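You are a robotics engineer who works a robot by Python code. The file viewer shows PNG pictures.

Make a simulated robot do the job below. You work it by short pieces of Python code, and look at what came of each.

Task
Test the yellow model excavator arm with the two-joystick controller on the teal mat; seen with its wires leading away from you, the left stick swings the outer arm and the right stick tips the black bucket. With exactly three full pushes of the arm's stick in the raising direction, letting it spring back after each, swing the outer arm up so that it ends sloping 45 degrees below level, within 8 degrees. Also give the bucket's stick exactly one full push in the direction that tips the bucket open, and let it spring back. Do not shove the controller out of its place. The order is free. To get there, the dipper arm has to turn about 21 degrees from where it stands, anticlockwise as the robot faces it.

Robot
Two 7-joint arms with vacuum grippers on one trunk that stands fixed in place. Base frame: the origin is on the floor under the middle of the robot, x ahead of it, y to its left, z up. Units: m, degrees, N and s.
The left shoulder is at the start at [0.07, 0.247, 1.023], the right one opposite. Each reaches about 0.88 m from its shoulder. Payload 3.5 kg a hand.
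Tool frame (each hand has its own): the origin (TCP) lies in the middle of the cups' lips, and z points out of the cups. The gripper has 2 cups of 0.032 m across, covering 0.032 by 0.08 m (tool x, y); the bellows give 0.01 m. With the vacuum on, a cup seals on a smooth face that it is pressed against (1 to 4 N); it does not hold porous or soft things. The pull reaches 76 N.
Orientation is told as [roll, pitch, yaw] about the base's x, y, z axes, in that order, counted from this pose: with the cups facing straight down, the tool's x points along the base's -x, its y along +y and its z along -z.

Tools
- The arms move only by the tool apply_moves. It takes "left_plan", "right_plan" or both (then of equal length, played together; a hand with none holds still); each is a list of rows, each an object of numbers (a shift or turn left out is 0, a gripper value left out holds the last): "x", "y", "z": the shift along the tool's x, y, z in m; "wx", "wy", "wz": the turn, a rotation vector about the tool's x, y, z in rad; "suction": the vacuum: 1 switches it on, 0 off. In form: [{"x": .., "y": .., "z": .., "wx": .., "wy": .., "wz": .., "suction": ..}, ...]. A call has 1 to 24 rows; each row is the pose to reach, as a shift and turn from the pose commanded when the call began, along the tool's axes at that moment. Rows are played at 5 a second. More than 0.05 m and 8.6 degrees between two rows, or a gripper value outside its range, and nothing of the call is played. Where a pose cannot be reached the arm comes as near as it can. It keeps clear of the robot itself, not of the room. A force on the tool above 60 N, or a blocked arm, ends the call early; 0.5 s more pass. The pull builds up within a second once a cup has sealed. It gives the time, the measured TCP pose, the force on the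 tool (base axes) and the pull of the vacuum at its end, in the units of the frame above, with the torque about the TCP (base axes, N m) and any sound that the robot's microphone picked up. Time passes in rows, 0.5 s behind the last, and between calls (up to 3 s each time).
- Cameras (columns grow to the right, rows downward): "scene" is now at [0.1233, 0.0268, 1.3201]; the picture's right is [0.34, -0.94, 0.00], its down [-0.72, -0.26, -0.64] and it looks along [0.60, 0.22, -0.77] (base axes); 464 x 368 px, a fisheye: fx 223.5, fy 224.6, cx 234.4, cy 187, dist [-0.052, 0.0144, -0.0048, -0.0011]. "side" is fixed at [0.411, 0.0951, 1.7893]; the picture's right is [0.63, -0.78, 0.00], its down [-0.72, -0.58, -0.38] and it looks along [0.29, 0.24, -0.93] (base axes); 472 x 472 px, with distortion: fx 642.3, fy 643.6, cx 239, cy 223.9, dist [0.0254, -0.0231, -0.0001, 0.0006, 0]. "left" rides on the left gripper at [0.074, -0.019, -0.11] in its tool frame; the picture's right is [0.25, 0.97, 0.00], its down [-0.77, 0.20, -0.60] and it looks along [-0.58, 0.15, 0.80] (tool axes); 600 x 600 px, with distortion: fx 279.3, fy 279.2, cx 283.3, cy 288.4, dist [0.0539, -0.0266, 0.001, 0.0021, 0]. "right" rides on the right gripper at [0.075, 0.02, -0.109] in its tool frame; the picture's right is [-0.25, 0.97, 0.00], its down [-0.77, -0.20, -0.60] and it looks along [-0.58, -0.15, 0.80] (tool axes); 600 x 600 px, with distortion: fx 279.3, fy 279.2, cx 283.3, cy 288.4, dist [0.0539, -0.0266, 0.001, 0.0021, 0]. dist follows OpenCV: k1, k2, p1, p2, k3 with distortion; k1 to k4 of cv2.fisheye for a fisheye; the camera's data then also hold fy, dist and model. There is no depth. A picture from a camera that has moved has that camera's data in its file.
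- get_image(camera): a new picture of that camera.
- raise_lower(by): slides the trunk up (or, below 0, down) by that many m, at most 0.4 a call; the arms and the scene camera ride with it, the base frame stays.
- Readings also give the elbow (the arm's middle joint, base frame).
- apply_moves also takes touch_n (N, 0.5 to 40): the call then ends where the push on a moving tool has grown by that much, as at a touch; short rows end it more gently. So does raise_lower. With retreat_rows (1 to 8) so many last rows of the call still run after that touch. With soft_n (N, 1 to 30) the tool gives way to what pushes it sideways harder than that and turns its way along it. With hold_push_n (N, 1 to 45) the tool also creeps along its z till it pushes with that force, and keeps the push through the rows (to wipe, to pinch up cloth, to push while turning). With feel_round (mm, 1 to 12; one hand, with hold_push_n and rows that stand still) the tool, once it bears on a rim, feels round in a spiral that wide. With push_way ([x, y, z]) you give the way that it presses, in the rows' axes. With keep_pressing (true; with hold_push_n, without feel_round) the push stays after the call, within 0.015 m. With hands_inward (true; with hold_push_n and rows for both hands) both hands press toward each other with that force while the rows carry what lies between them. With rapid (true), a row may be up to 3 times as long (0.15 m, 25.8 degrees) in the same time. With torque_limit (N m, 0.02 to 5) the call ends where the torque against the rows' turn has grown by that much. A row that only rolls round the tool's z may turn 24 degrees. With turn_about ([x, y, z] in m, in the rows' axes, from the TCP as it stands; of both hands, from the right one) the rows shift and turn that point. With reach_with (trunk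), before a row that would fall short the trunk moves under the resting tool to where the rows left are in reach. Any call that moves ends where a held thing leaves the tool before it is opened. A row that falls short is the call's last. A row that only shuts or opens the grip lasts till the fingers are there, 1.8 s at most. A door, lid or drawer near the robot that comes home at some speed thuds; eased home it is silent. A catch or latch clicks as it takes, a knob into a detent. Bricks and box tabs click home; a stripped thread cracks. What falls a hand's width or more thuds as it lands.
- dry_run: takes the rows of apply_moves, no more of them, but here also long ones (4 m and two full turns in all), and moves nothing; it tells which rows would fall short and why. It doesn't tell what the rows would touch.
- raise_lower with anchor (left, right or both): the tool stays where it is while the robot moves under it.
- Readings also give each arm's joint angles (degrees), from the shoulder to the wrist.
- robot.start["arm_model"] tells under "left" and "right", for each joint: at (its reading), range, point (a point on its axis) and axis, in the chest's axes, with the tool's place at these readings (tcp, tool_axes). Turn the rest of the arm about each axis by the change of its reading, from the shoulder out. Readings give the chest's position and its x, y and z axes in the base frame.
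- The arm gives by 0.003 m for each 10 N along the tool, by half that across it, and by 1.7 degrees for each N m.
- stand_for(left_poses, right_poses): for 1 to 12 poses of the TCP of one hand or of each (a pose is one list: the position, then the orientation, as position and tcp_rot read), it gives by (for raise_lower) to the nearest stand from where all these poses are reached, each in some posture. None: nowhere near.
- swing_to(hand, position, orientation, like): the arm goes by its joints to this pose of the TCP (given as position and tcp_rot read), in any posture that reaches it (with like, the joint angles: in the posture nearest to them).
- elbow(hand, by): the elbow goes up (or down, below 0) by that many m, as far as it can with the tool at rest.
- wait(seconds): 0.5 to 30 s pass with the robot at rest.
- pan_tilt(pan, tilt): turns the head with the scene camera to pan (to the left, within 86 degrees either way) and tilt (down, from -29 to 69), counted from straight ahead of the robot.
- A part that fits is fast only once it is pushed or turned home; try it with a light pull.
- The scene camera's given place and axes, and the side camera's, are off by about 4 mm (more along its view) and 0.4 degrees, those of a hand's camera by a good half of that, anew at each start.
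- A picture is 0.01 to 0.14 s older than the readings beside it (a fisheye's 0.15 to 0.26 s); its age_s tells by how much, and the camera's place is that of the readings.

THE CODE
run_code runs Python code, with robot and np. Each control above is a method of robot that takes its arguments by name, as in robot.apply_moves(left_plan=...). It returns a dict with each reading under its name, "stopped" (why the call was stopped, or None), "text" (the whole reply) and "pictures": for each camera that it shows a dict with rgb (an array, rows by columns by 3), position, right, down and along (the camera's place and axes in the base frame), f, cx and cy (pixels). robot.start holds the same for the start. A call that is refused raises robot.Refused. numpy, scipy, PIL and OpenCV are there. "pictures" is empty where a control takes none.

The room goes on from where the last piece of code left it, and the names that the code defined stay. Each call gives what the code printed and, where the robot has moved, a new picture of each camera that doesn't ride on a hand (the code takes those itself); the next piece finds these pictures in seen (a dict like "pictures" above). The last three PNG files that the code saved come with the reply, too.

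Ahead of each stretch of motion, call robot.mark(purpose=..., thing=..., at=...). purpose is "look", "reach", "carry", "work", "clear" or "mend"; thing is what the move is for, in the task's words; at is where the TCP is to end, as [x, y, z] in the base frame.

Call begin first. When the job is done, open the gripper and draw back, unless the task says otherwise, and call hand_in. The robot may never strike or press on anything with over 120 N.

Request:
begin()

```text
The code runs in /workdir/runs/start0.
clock: 0.0
left_position: [0.4862, 0.4083, 1.1817]
left_tcp_rot: [-0.1, 0.0, -0.1]
left_force: [-1.0, 0.2, 0.2]
left_torque: [0.03, 0.0, -0.01]
left_pull: 0.0
left_joint angles: [166.8, 4.8, -25.9, 79.6, -23.0, -86.2, -3.3]
left_elbow: [0.1772, 0.2899, 1.3614]
right_position: [0.5372, -0.1208, 1.2127]
right_tcp_rot: [0.0, -0.1, 0.0]
right_force: [0.1, 0.4, 0.1]
right_torque: [-0.04, 0.01, 0.02]
right_pull: 0.1
right_joint angles: [158.7, -10.4, 14.7, 61.3, 37.1, -96.8, -19.4]
right_elbow: [0.2272, -0.1727, 1.3365]
trunk travel left (down, up): [-0.519, 0.321]
chest position: [-0.0001, -0.0003, 1.0234]
chest axes: [[1.0, -0.0002, -0.0001], [0.0002, 1.0, -0.0001], [0.0001, 0.0001, 1.0]]
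head pan, tilt: [20.0, 50.0]
at 0 s; pictures: scene, side
```

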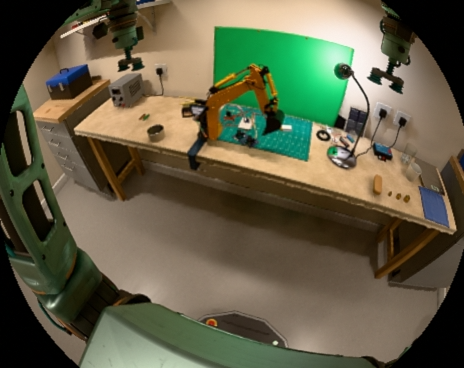

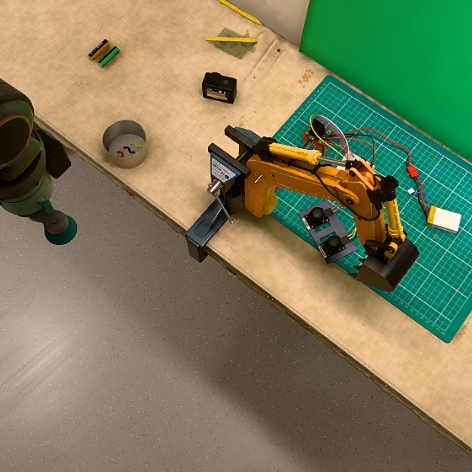

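```python
from PIL import Image
import cv2
print(robot.start.keys())
print(robot.start['arm_model'])
P={}
for c in ['scene','side','left','right']:
    r=robot.get_image(camera=c)
    P[c]=r['pictures'][c]
    print(c,{k:v for k,v in P[c].items() if k!='rgb'})
def crop(p,box,s,name):
    im=Image.fromarray(p['rgb'] if isinstance(p,dict) else p).crop(box)
    im=im.resize((int(im.width*s),int(im.height*s)),Image.BICUBIC); im.save(name)
crop(P['side'],(220,90,472,320),4,'a.png')
crop(P['scene'],(170,40,330,180),6,'b.png')
crop(P['right'],(0,0,600,600),1.5,'c.png')
```

```text
dict_keys(['stopped', 'text', 'clock', 'left_position', 'left_tcp_rot', 'left_force', 'left_torque', 'left_pull', 'left_joint angles', 'left_elbow', 'right_position', 'right_tcp_rot', 'right_force', 'right_torque', 'right_pull', 'right_joint angles', 'right_elbow', 'trunk travel left (down, up)', 'chest position', 'chest axes', 'head pan, tilt', 'pictures', 'arm_model'])
{'left': {'at': [166.83, 4.79, -25.87, 79.6, -23.03, -86.16, -3.27], 'range': [[-66.0, 170.0], [-23.0, 147.0], [-147.0, 147.0], [2.0, 144.0], [-84.0, 84.0], [-115.0, 115.0], [-172.0, 172.0]], 'point': [[0.0699, 0.1741, 0.0001], [0.0699, 0.2466, 0.0001], [0.0942, 0.2555, 0.1041], [0.1779, 0.2899, 0.3393], [0.409, 0.4034, 0.3546], [0.4864, 0.4078, 0.3494], [0.4865, 0.4078, 0.2944]], 'axis': [[0.0, -1.0, -0.0001], [-0.9737, 0.0, 0.2278], [-0.227, -0.0834, -0.9703], [-0.442, 0.8966, 0.0263], [0.0666, 0.0036, 0.9978], [0.0568, -0.9984, -0.0002], [-0.0002, -0.0002, 1.0]], 'slides': [False, False, False, False, False, False, False], 'tcp': [0.4865, 0.4078, 0.1594], 'tool_axes': [[-1.0, 0.0002, -0.0002], [0.0002, 1.0, 0.0002], [0.0002, 0.0002, -1.0]]}, 'right': {'at': [158.69, -10.4, 14.68, 61.28, 37.05, -96.78, -19.36], 'range': [[-66.0, 170.0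], [-23.0, 147.0], [-147.0, 147.0], [2.0, 144.0], [-84.0, 84.0], [-115.0, 115.0], [-172.0, 172.0]], 'point': [[0.0699, -0.1743, 0.0001], [0.0699, -0.2468, 0.0001], [0.1082, -0.2275, 0.0983], [0.225, -0.1746, 0.3152], [0.4642, -0.0952, 0.3703], [0.5369, -0.1208, 0.3795], [0.537, -0.1208, 0.3245]], 'axis': [[0.0, -1.0, -0.0001], [0.9317, 0.0, -0.3633], [0.3573, 0.1805, 0.9164], [-0.2996, 0.9514, -0.0706], [0.1117, -0.0385, -0.993], [-0.3318, -0.9434, -0.0008], [0.0003, 0.0007, -1.0]], 'slides': [False, False, False, False, False, False, False], 'tcp': [0.537, -0.1207, 0.1895], 'tool_axes': [[-1.0, 0.0004, -0.0003], [0.0004, 1.0, 0.0007], [0.0003, 0.0007, -1.0]]}}
scene {'position': array([0.1233, 0.0268, 1.3201]), 'right': array([ 3.426e-01, -9.395e-01,  1.000e-04]), 'down': array([-0.7193, -0.2623, -0.6433]), 'along': array([ 0.6043,  0.2203, -0.7657]), 'f': 223.5, 'cx': 234.4, 'cy': 187.0, 'fy': 224.6, 'dist': array([-0.052 ,  0.0144, -0.0048, -0.0011]), 'model': 'fisheye', 'age_s': 0.187}
side {'position': array([0.411 , 0.0951, 1.7893]), 'right': array([ 0.6268, -0.7792,  0.    ]), 'down': array([-0.7215, -0.5804, -0.3775]), 'along': array([ 0.2942,  0.2366, -0.926 ]), 'f': 642.3, 'cx': 239.0, 'cy': 223.9, 'fy': 643.6, 'dist': array([ 0.0254, -0.0231, -0.0001,  0.0006,  0.    ]), 'model': 'radial', 'age_s': 0.089}
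left {'position': array([0.4121, 0.3882, 1.2921]), 'right': array([-0.2521,  0.9677,  0.001 ]), 'down': array([0.7715, 0.2004, 0.6039]), 'along': array([ 0.5842,  0.1531, -0.797 ]), 'f': 279.3, 'cx': 283.3, 'cy': 288.4, 'fy': 279.2, 'dist': array([ 0.0539, -0.0266,  0.001 ,  0.0021,  0.    ]), 'model': 'radial', 'age_s': 0.099}
right {'position': array([ 0.4631, -0.1001,  1.322 ]), 'right': array([2.536e-01, 9.673e-01, 5.000e-04]), 'down': array([ 0.7712, -0.2025,  0.6034]), 'along': array([ 0.5838, -0.1527, -0.7974]), 'f': 279.3, 'cx': 283.3, 'cy': 288.4, 'fy': 279.2, 'dist': array([ 0.0539, -0.0266,  0.001 ,  0.0021,  0.    ]), 'model': 'radial', 'age_s': 0.092}
at 0 s; pictures: a.png, b.png, c.png
```

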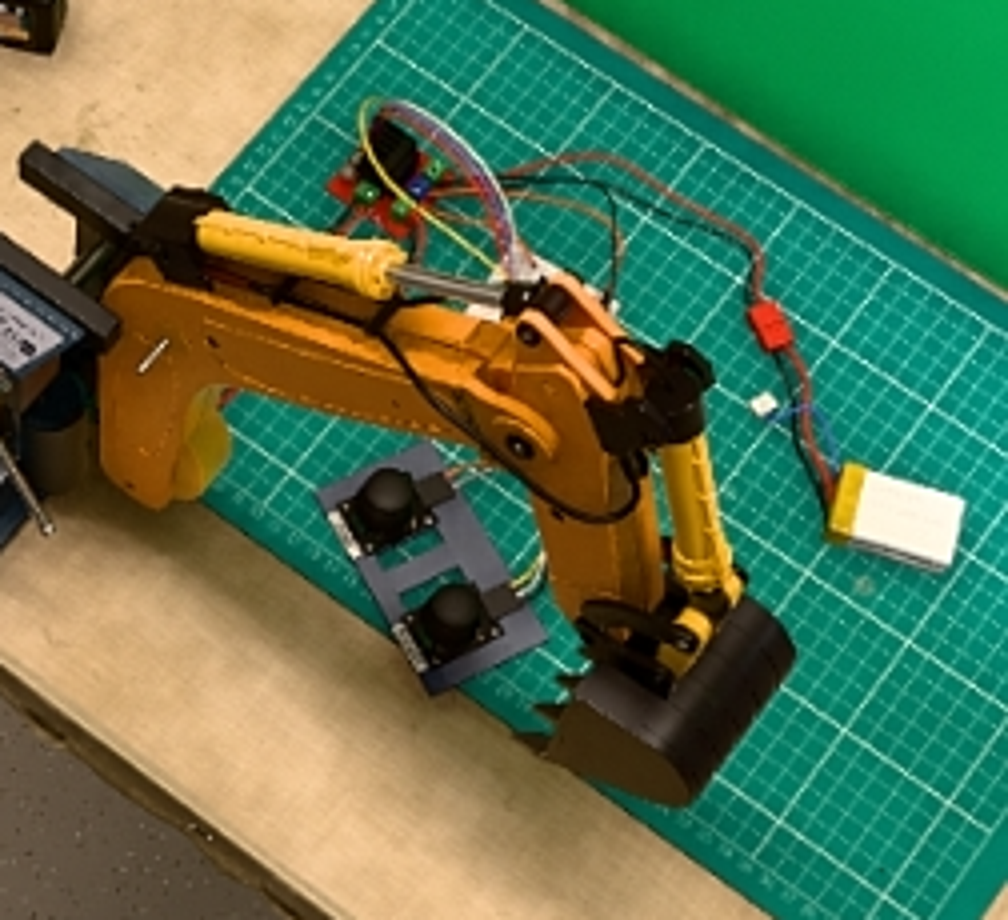

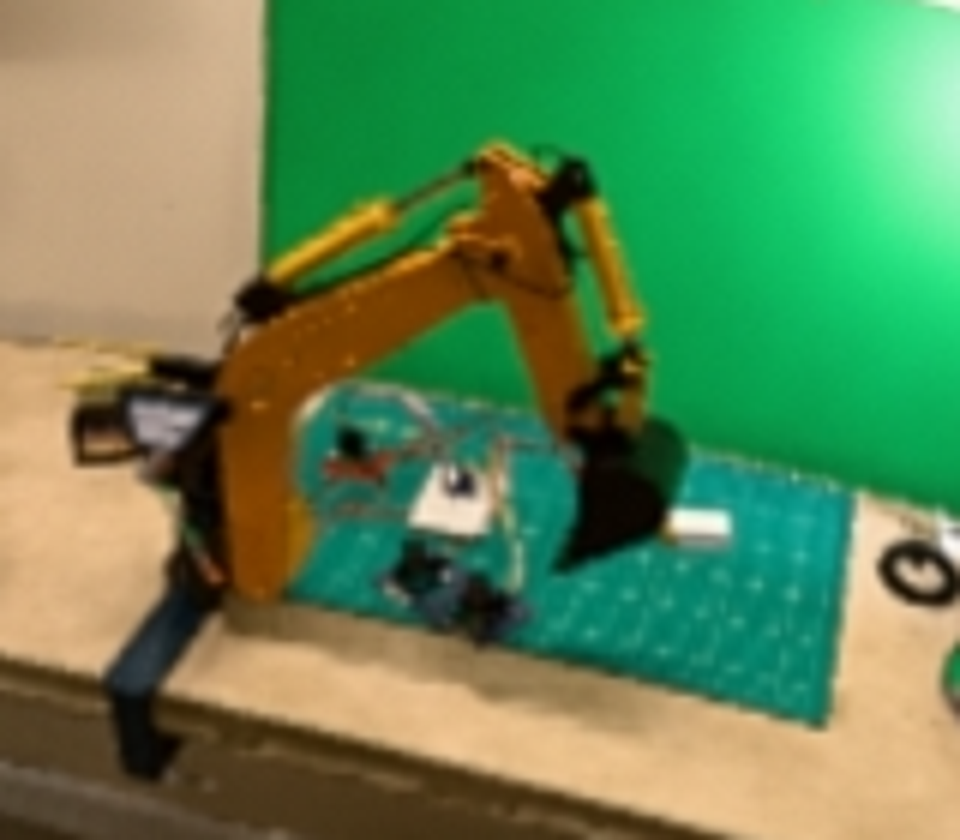

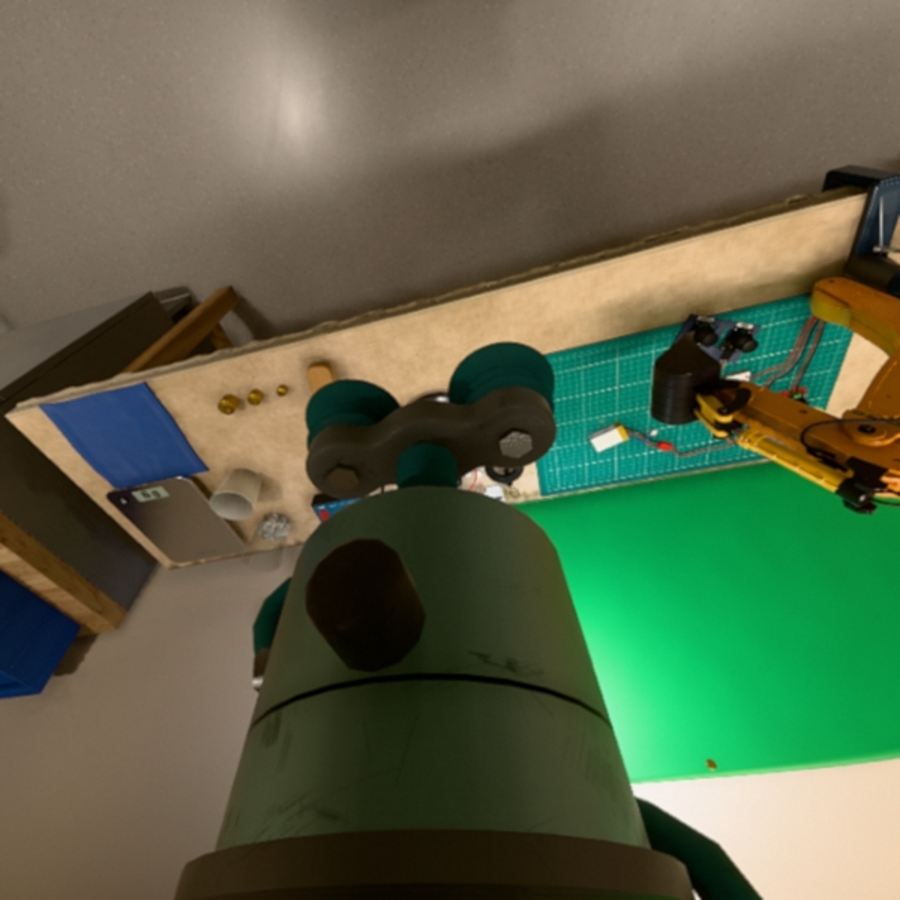

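```python
crop(P['left'],(0,0,600,600),1.5,'a.png')
crop(P['right'],(400,150,600,350),5,'b.png')
crop(P['left'],(0,100,240,340),4,'c.png')
```

```text
at 0 s; pictures: a.png, b.png, c.png
```

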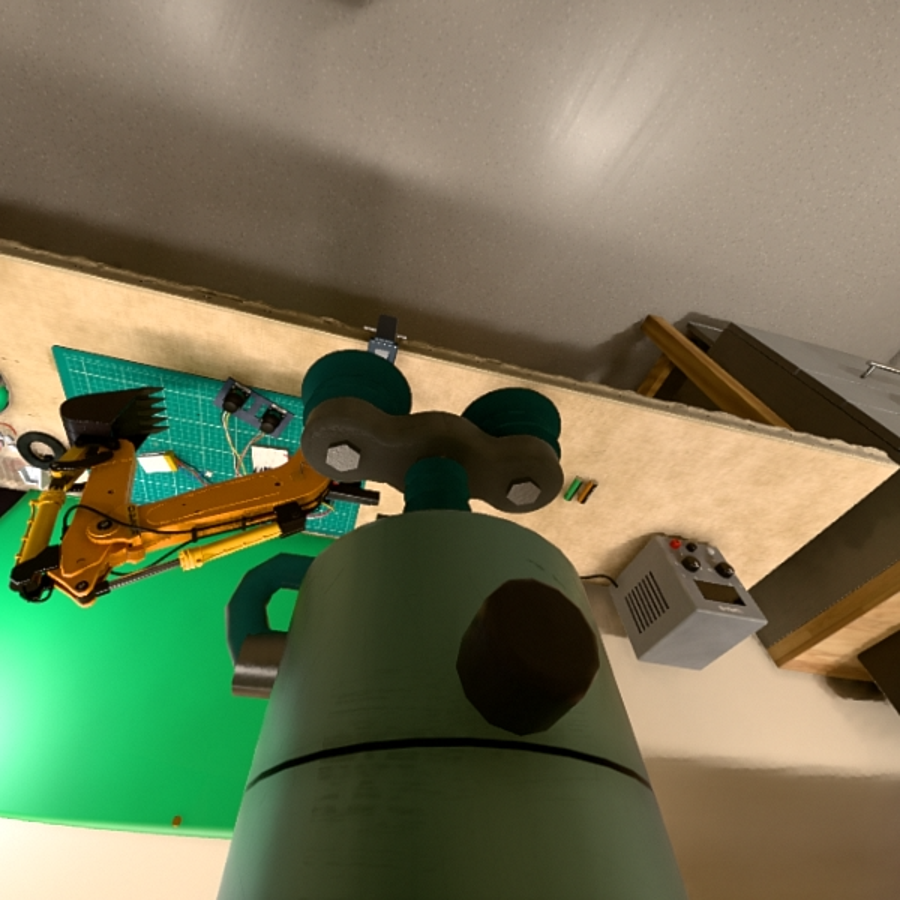

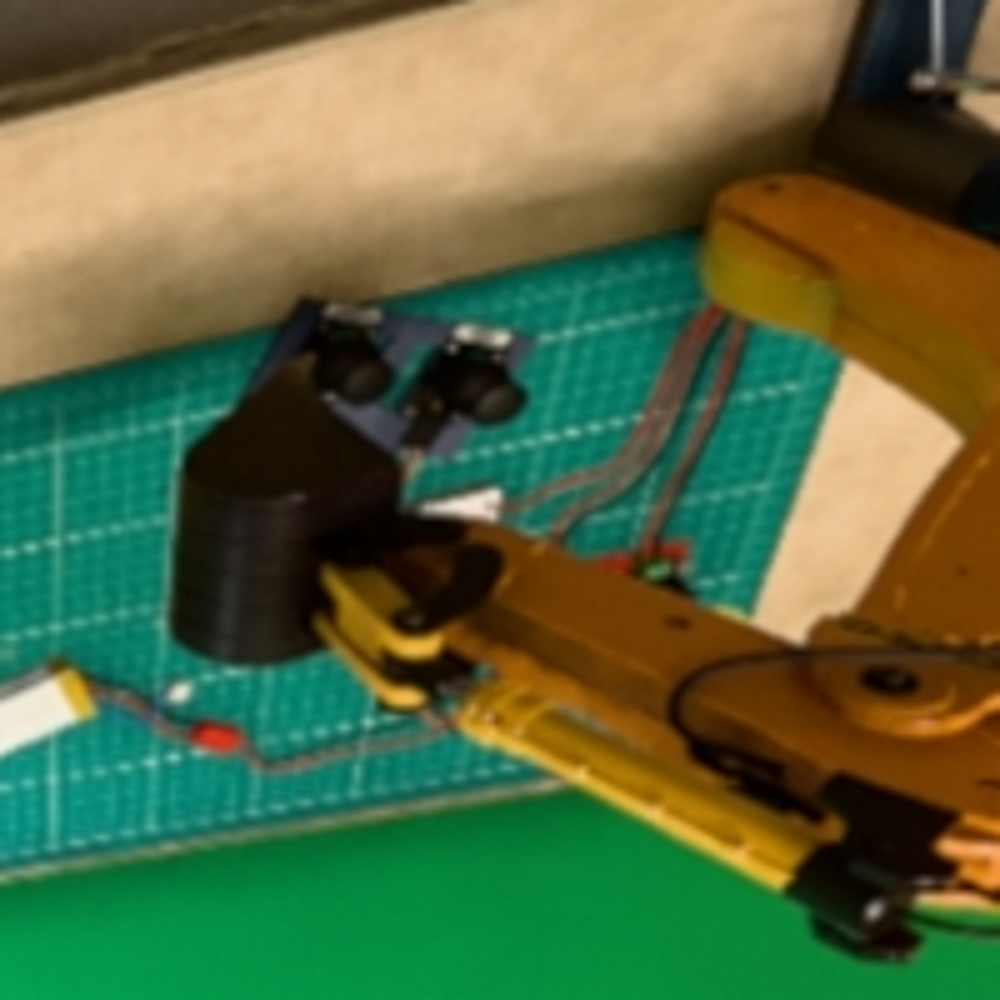

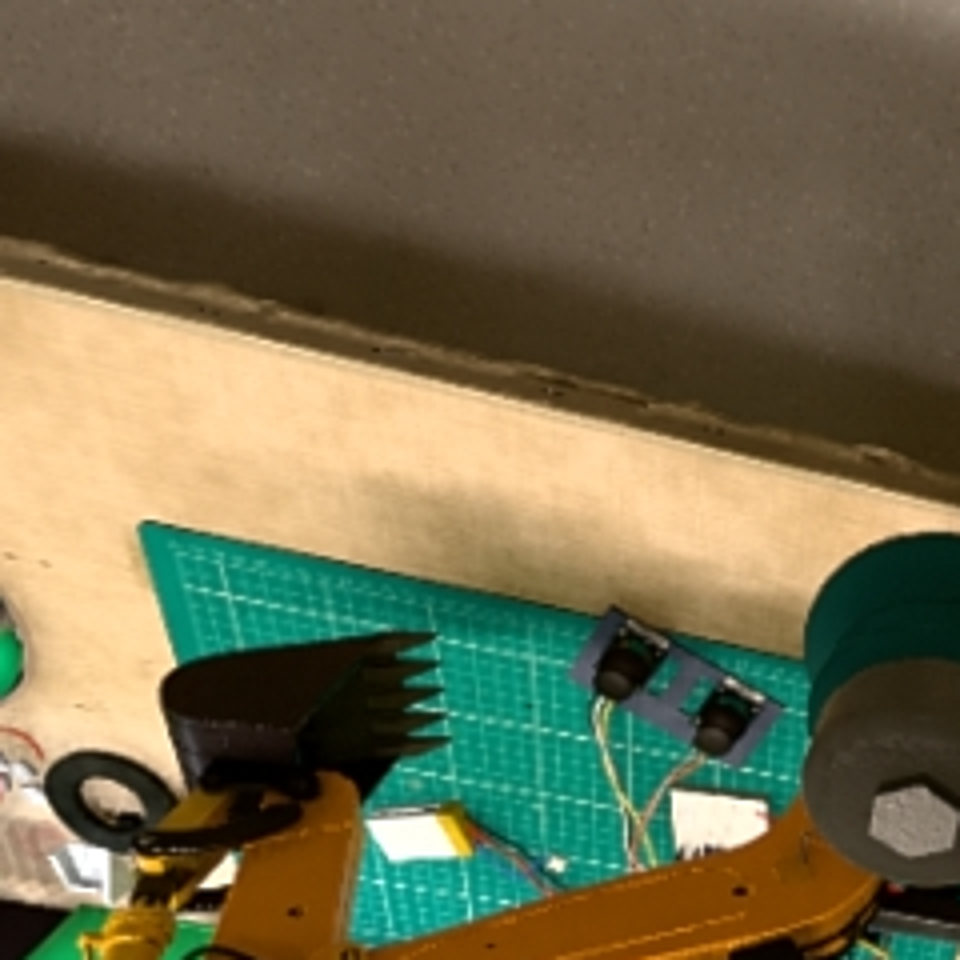

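```python
from PIL import ImageDraw
def Kmat(p): return np.array([[p['f'],0,p['cx']],[0,p['fy'],p['cy']],[0,0,1.]])
def Rm(p): return np.array([p['right'],p['down'],p['along']])
def ray(p,uv):
    pt=np.array([[uv]],float)
    if p['model']=='fisheye': n=cv2.fisheye.undistortPoints(pt,Kmat(p),np.array(p['dist'],float))[0,0]
    else: n=cv2.undistortPoints(pt,Kmat(p),np.array(p['dist'],float))[0,0]
    d=Rm(p).T@np.array([n[0],n[1],1]); return np.array(p['position']),d/np.linalg.norm(d)
def proj(p,X):
    X=np.atleast_2d(np.array(X,float)); c=(X-p['position'])@Rm(p).T
    if p['model']=='fisheye': uv,_=cv2.fisheye.projectPoints(c[None],np.zeros(3),np.zeros(3),Kmat(p),np.array(p['dist'],float))
    else: uv,_=cv2.projectPoints(c,np.zeros(3),np.zeros(3),Kmat(p),np.array(p['dist'],float))
    return uv.reshape(-1,2)
def tri(obs):
    A=np.zeros((3,3));b=np.zeros(3)
    for p,uv in obs:
        o,d=ray(p,uv);M=np.eye(3)-np.outer(d,d);A+=M;b+=M@o
    X=np.linalg.solve(A,b)
    return X,[np.round(proj(p,X)[0]-uv,1).tolist() for p,uv in obs]
def onz(p,uv,z):
    o,d=ray(p,uv); return o+d*(z-o[2])/d[2]
def avg(c,n=6):
    ps=[robot.get_image(camera=c)['pictures'][c] for i in range(n)]
    p=dict(ps[-1]); p['rgb']=np.mean([q['rgb'].astype(float) for q in ps],0).round().astype(np.uint8); return p
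def zoom(p,box,s,name,g=1.0,step=10,pts=None):
    a=p['rgb'].astype(float)/255
    a=(a**g*255).astype(np.uint8)
    im=Image.fromarray(a).crop(box); im=im.resize((int(im.width*s),int(im.height*s)),Image.BICUBIC)
    d=ImageDraw.Draw(im)
    for u in range((box[0]//step+1)*step,box[2],step):
        x=(u-box[0]+.5)*s; d.line([x,0,x,8],fill='red'); d.text((x+2,8),str(u),fill='red')
        for v in range((box[1]//step+1)*step,box[3],step):
            y=(v-box[1]+.5)*s; d.ellipse([x-1,y-1,x+1,y+1],fill='red')
    for v in range((box[1]//step+1)*step,box[3],step):
        y=(v-box[1]+.5)*s; d.line([0,y,8,y],fill='red'); d.text((10,y-4),str(v),fill='red')
    if pts is not None:
        for u,v in pts:
            x=(u-box[0]+.5)*s;y=(v-box[1]+.5)*s; d.ellipse([x-2,y-2,x+2,y+2],fill='magenta')
    im.save(name)
t0=robot.get_image(camera='side'); print(t0['text'])
zoom(P['side'],(290,190,370,270),12,'a.png',0.6)
zoom(P['left'],(132,140,202,210),14,'b.png',0.6)
zoom(P['right'],(442,195,512,255),14,'c.png',0.6)
```

```text
taken
at 0 s; pictures: a.png, b.png, c.png
```

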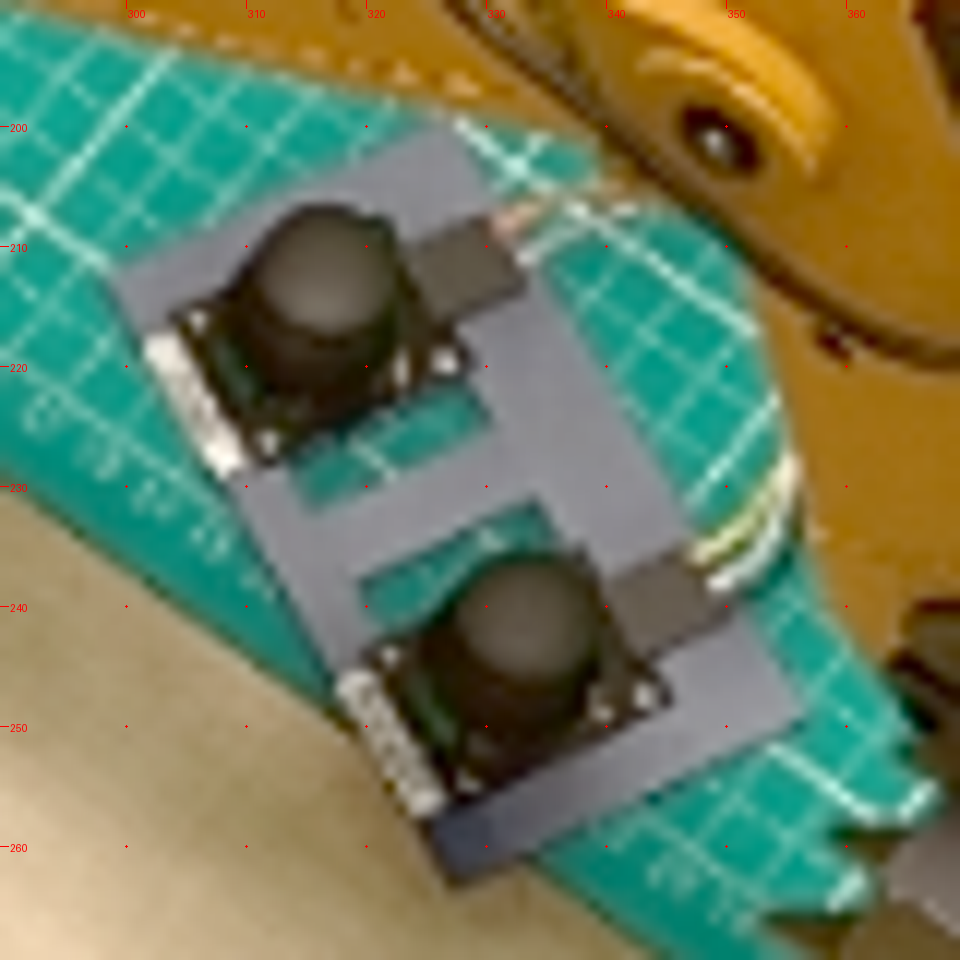

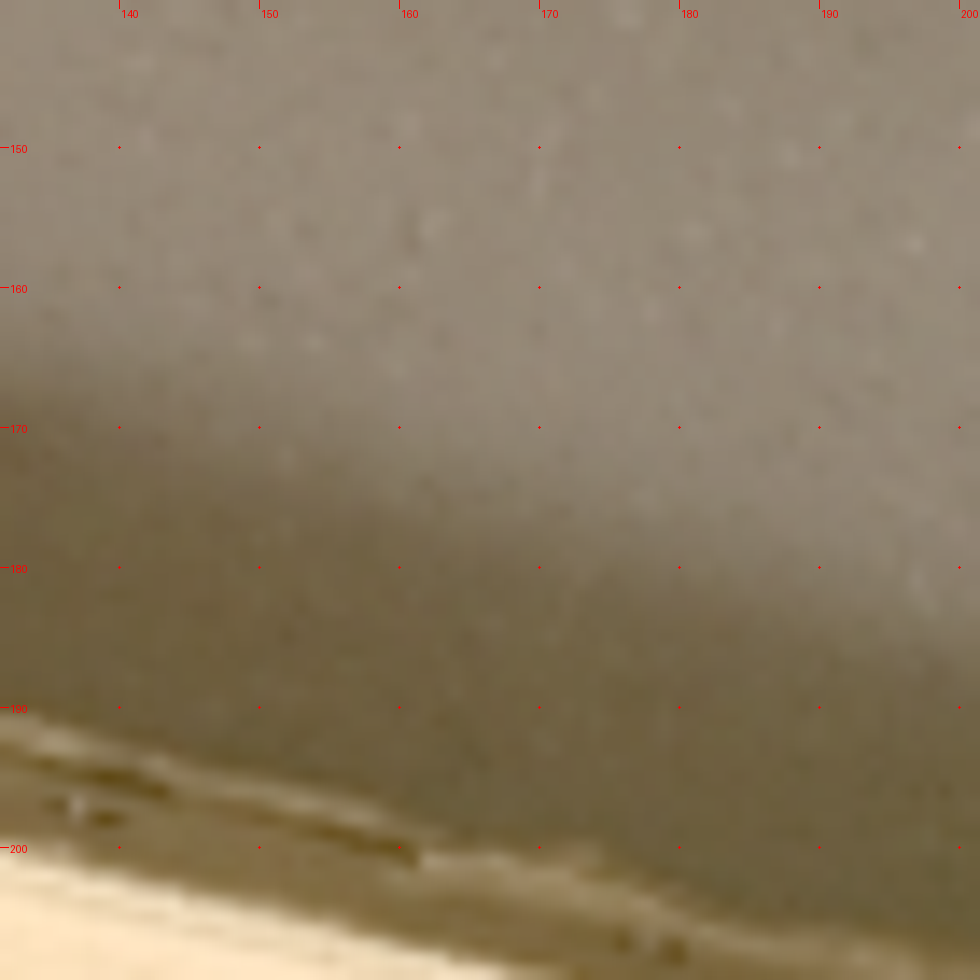

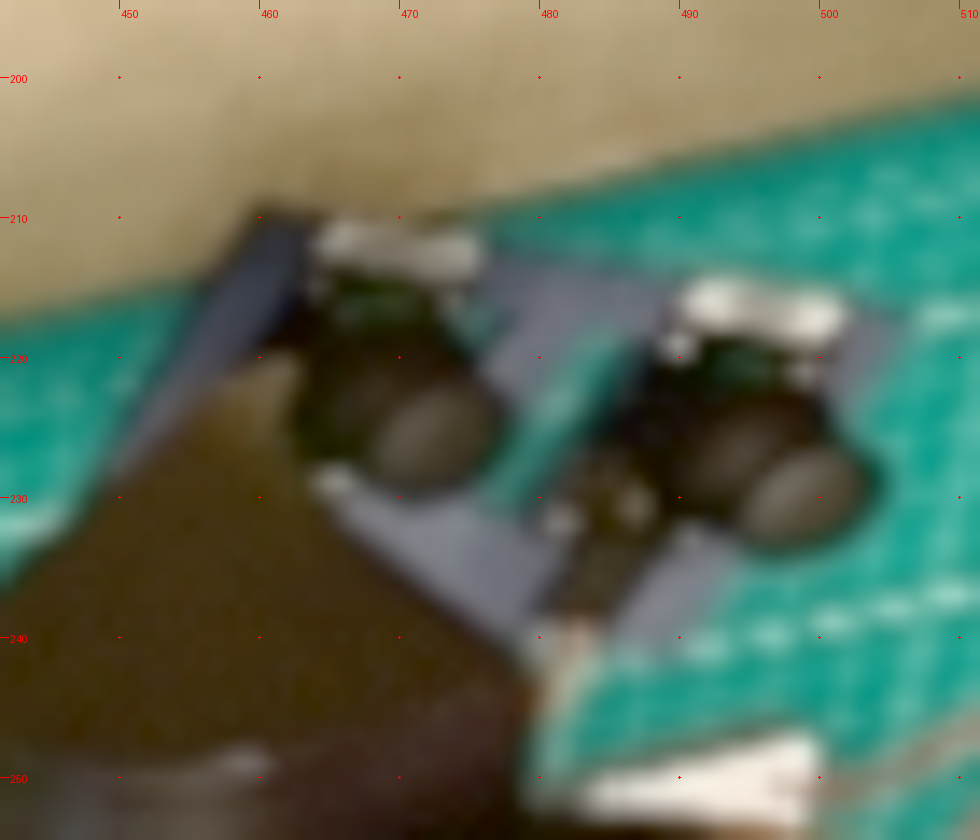

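```python
zoom(P['left'],(132,240,202,310),14,'a.png',0.6)
zoom(P['left'],(0,240,150,410),6,'b.png',0.6)
zoom(P['side'],(320,140,430,300),6,'c.png',0.6)
```

```text
at 0 s; pictures: a.png, b.png, c.png
```

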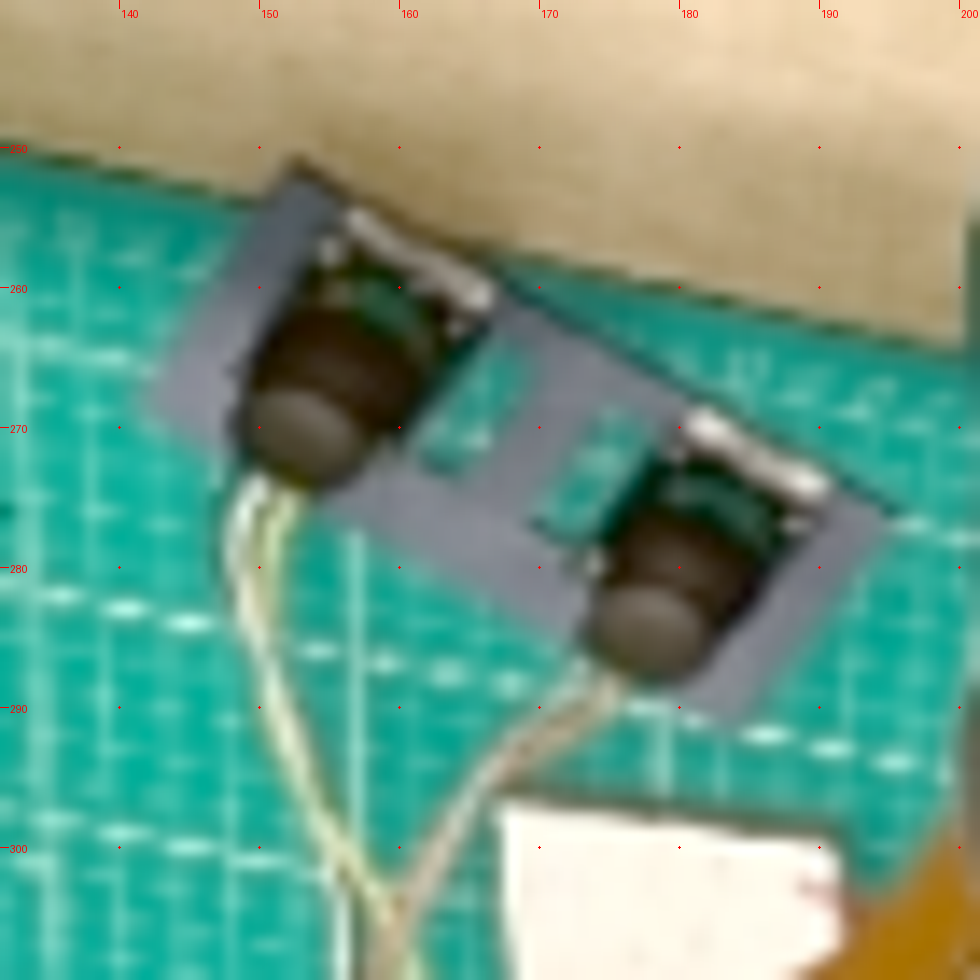

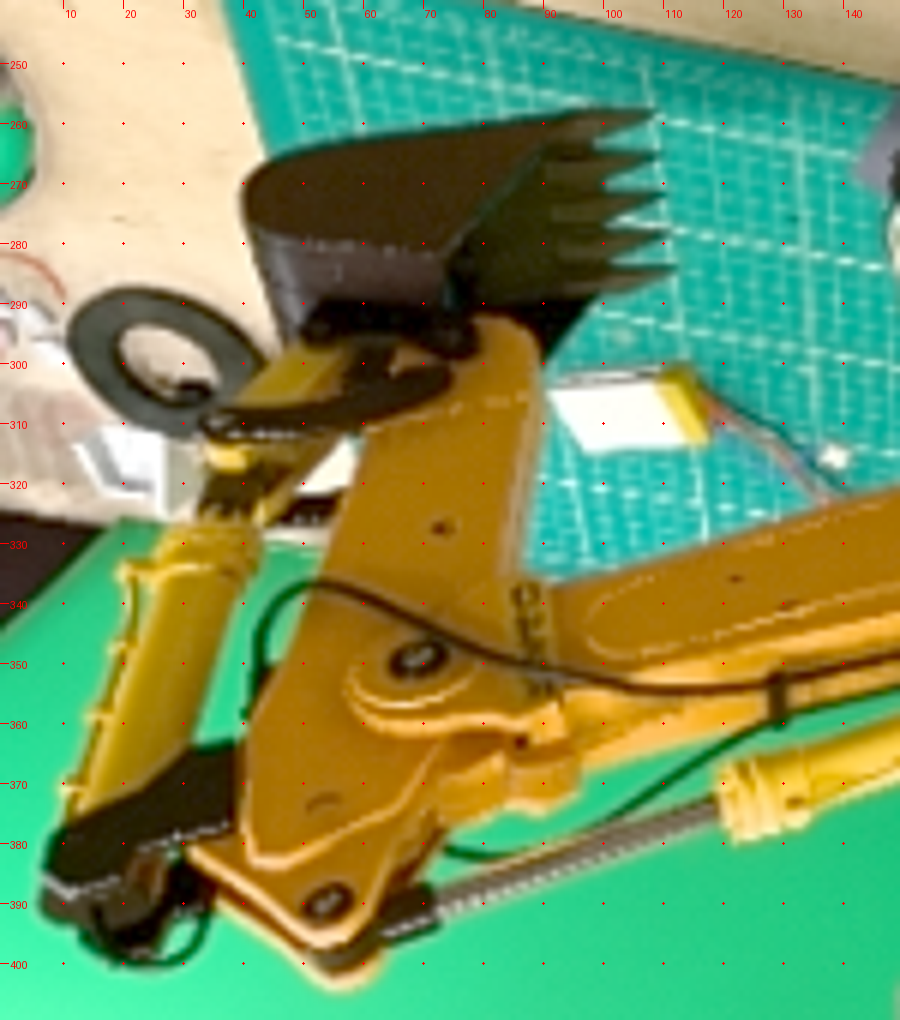

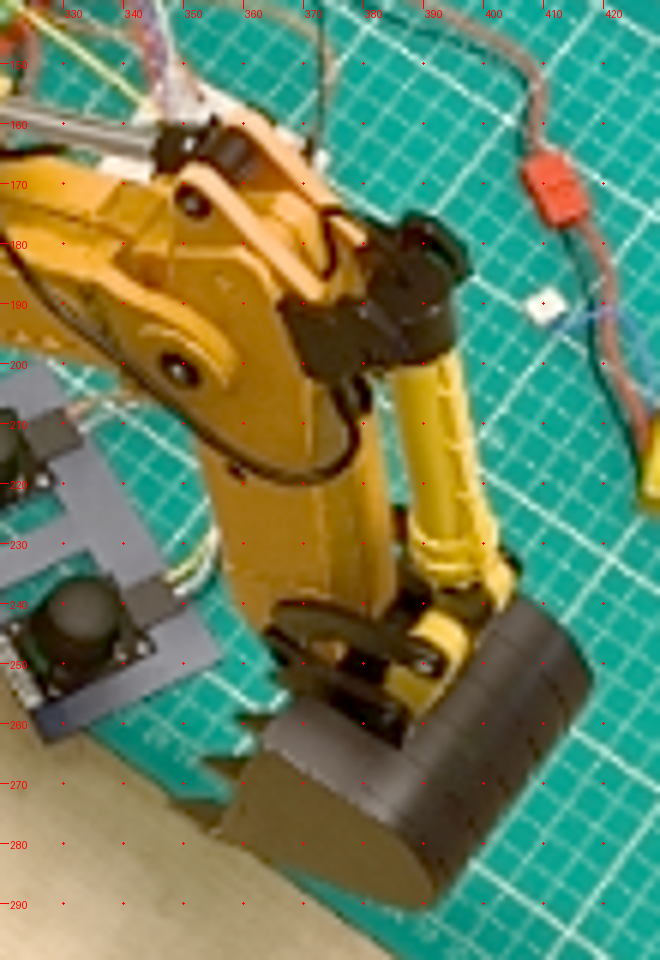

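```python
S,L,R,C=P['side'],P['left'],P['right'],P['scene']
pts={
'Lcap':[(S,(316.6,212.3)),(L,(177.9,284.6)),(R,(498.9,229.9))],
'Rcap':[(S,(333.6,241.2)),(L,(153.3,270.8)),(R,(472.4,225.4))],
'plate near right':[(S,(327.2,263.3)),(L,(152.6,250.8)),(R,(460,209.2))],
'plate near left':[(S,(298.4,212.3)),(L,(195.6,276.4)),(R,(506.8,216.6))],
'plate far left':[(S,(326.8,199.3)),(L,(183.8,291.4))],
'plate far right':[(S,(356.6,249.2)),(L,(141.2,268.8))],
'pivot':[(S,(349.3,201.3)),(L,(69.2,349.2)),(R,(400+890/5-.5,150+681/5-.5))],
'rodpin':[(S,(351.4,172.8)),(L,(53.6,389.6))],
'dot':[(S,(359,218)),(L,(72.8,327.3)),(R,(400+678/5-.5,150+622/5-.5))],
'linkpin':[(S,(390.3,250)),(L,(36,310)),(R,(400+415/5-.5,150+620/5-.5))],
'tooth':[(S,(347,273)),(L,(109,258))],
'matcorner':[(S,(448,343)),(L,(141/4-.5,100+522/4-.5))],
}
X={}
for k,v in pts.items():
    X[k],e=tri(v); print(k,X[k].round(4),e, proj(C,X[k]).round(1))
zoom(C,(190,55,300,160),9,'a.png',0.6,pts=[proj(C,x)[0] for x in X.values()])
zoom(R,(420,190,600,350),5.5,'b.png',0.6)
```

```text
Lcap [0.8242 0.258  0.7913] [[0.7, 2.1], [1.1, -0.9], [1.2, 2.2]] [[240.1 131. ]]
Rcap [0.8003 0.2062 0.7907] [[0.4, 1.8], [0.9, -1.1], [1.1, 2.2]] [[250.6 137.2]]
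plate near right [0.7732 0.1944 0.7599] [[0.6, 2.0], [1.0, -0.3], [0.9, 1.4]] [[251.1 148. ]]
plate near left [0.8167 0.288  0.7602] [[0.4, 2.3], [1.1, -0.6], [0.9, 2.2]] [[232.5 136.6]]
plate far left [0.8661 0.2645 0.7675] [[0.1, 1.1], [0.4, 0.7]] [[241.7 129.9]]
plate far right [0.8223 0.1717 0.7698] [[0.0, 0.7], [0.3, 0.5]] [[260.2 140.1]]
pivot [0.7577 0.1934 1.0434] [[0.6, 2.4], [2.2, -1.1], [2.1, 2.7]] [[254.   82.6]]
rodpin [0.7639 0.2061 1.0998] [[0.3, 1.8], [1.2, 1.6]] [[251.3  65.2]]
dot [0.7641 0.1745 1.0028] [[0.5, 2.9], [2.2, -0.7], [1.7, 2.8]] [[259.7  94.1]]
linkpin [0.7601 0.1181 0.9859] [[0.4, 2.7], [2.1, -0.7], [1.5, 2.5]] [[276.1 102.5]]
tooth [0.7458 0.1541 0.8562] [[-0.1, 1.3], [0.6, 1.1]] [[261.2 134.4]]
matcorner [ 0.7853 -0.0326  0.7618] [[-0.2, 1.1], [0.4, 0.9]] [[308.2 160.4]]
at 0 s; pictures: a.png, b.png
```

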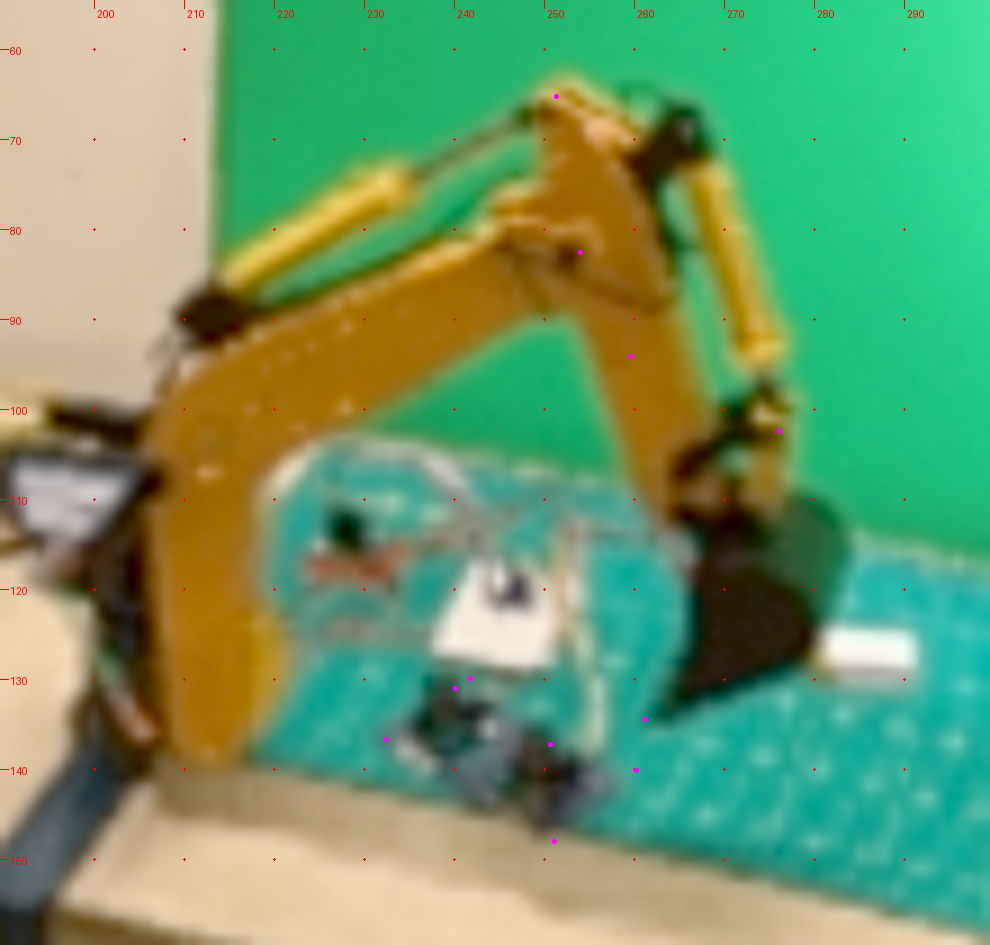

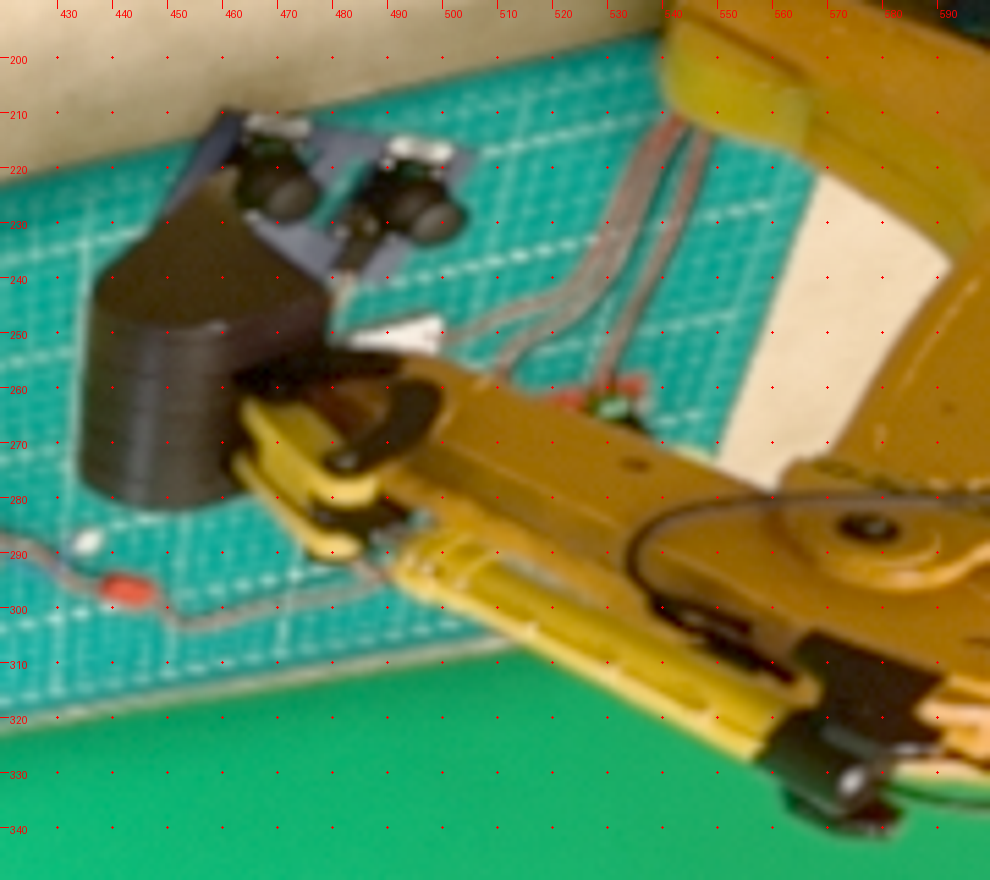

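```python
zoom(C,(340,0,440,110),9,'a.png',0.6)
zoom(C,(60,0,170,90),9,'b.png',0.6)
zoom(S,(0,70,120,260),5,'c.png',0.6)
```

```text
at 0 s; pictures: a.png, b.png, c.png
```

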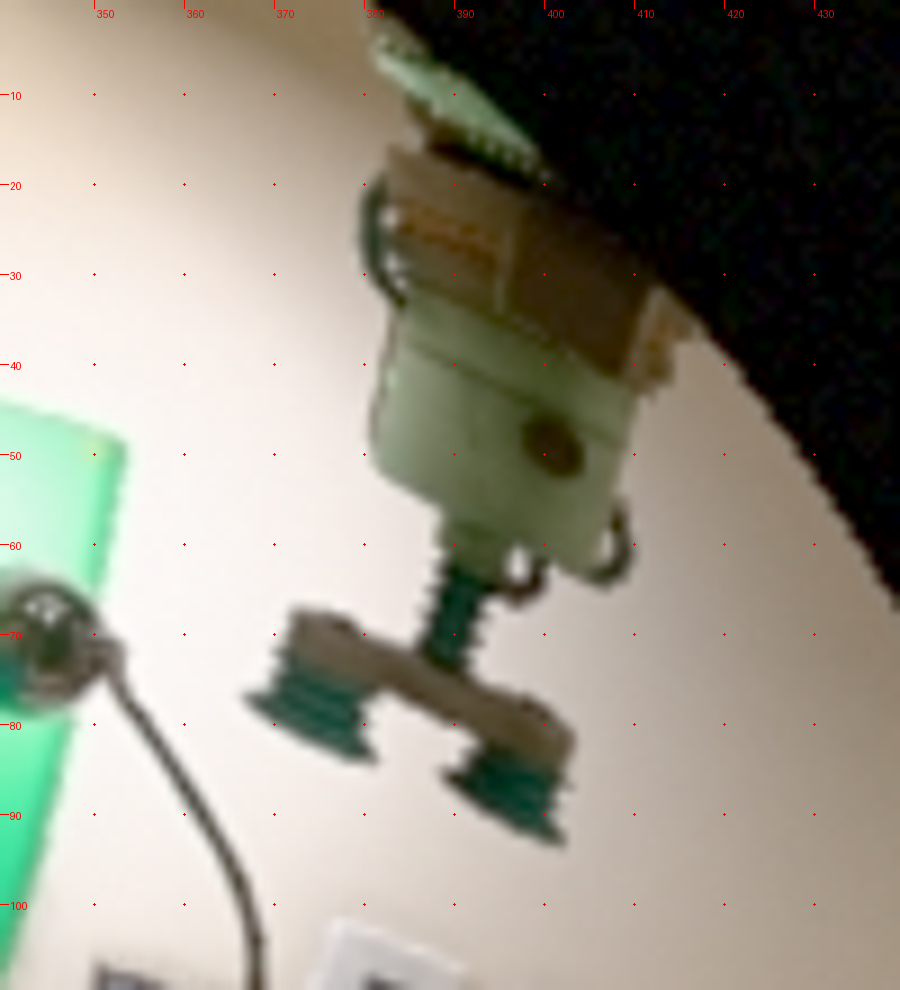

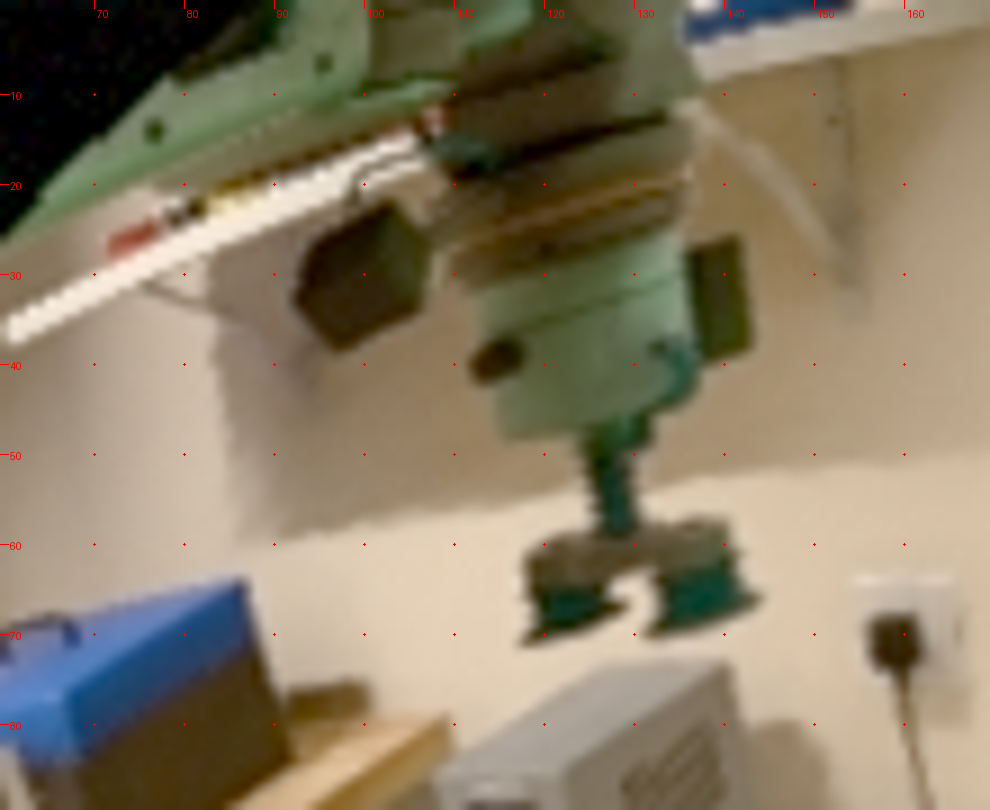

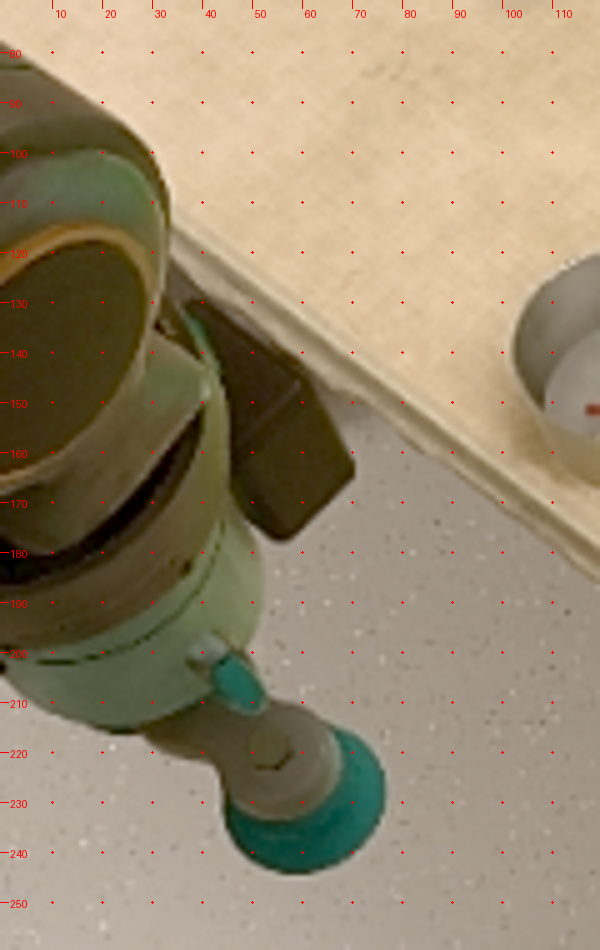

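```python
zoom(S,(180,110,360,270),5.5,'a.png',0.6)
zoom(R,(500,100,600,290),5.5,'b.png',0.6)
zoom(L,(80,280,260,390),5.5,'c.png',0.6)
```

```text
at 0 s; pictures: a.png, b.png, c.png
```

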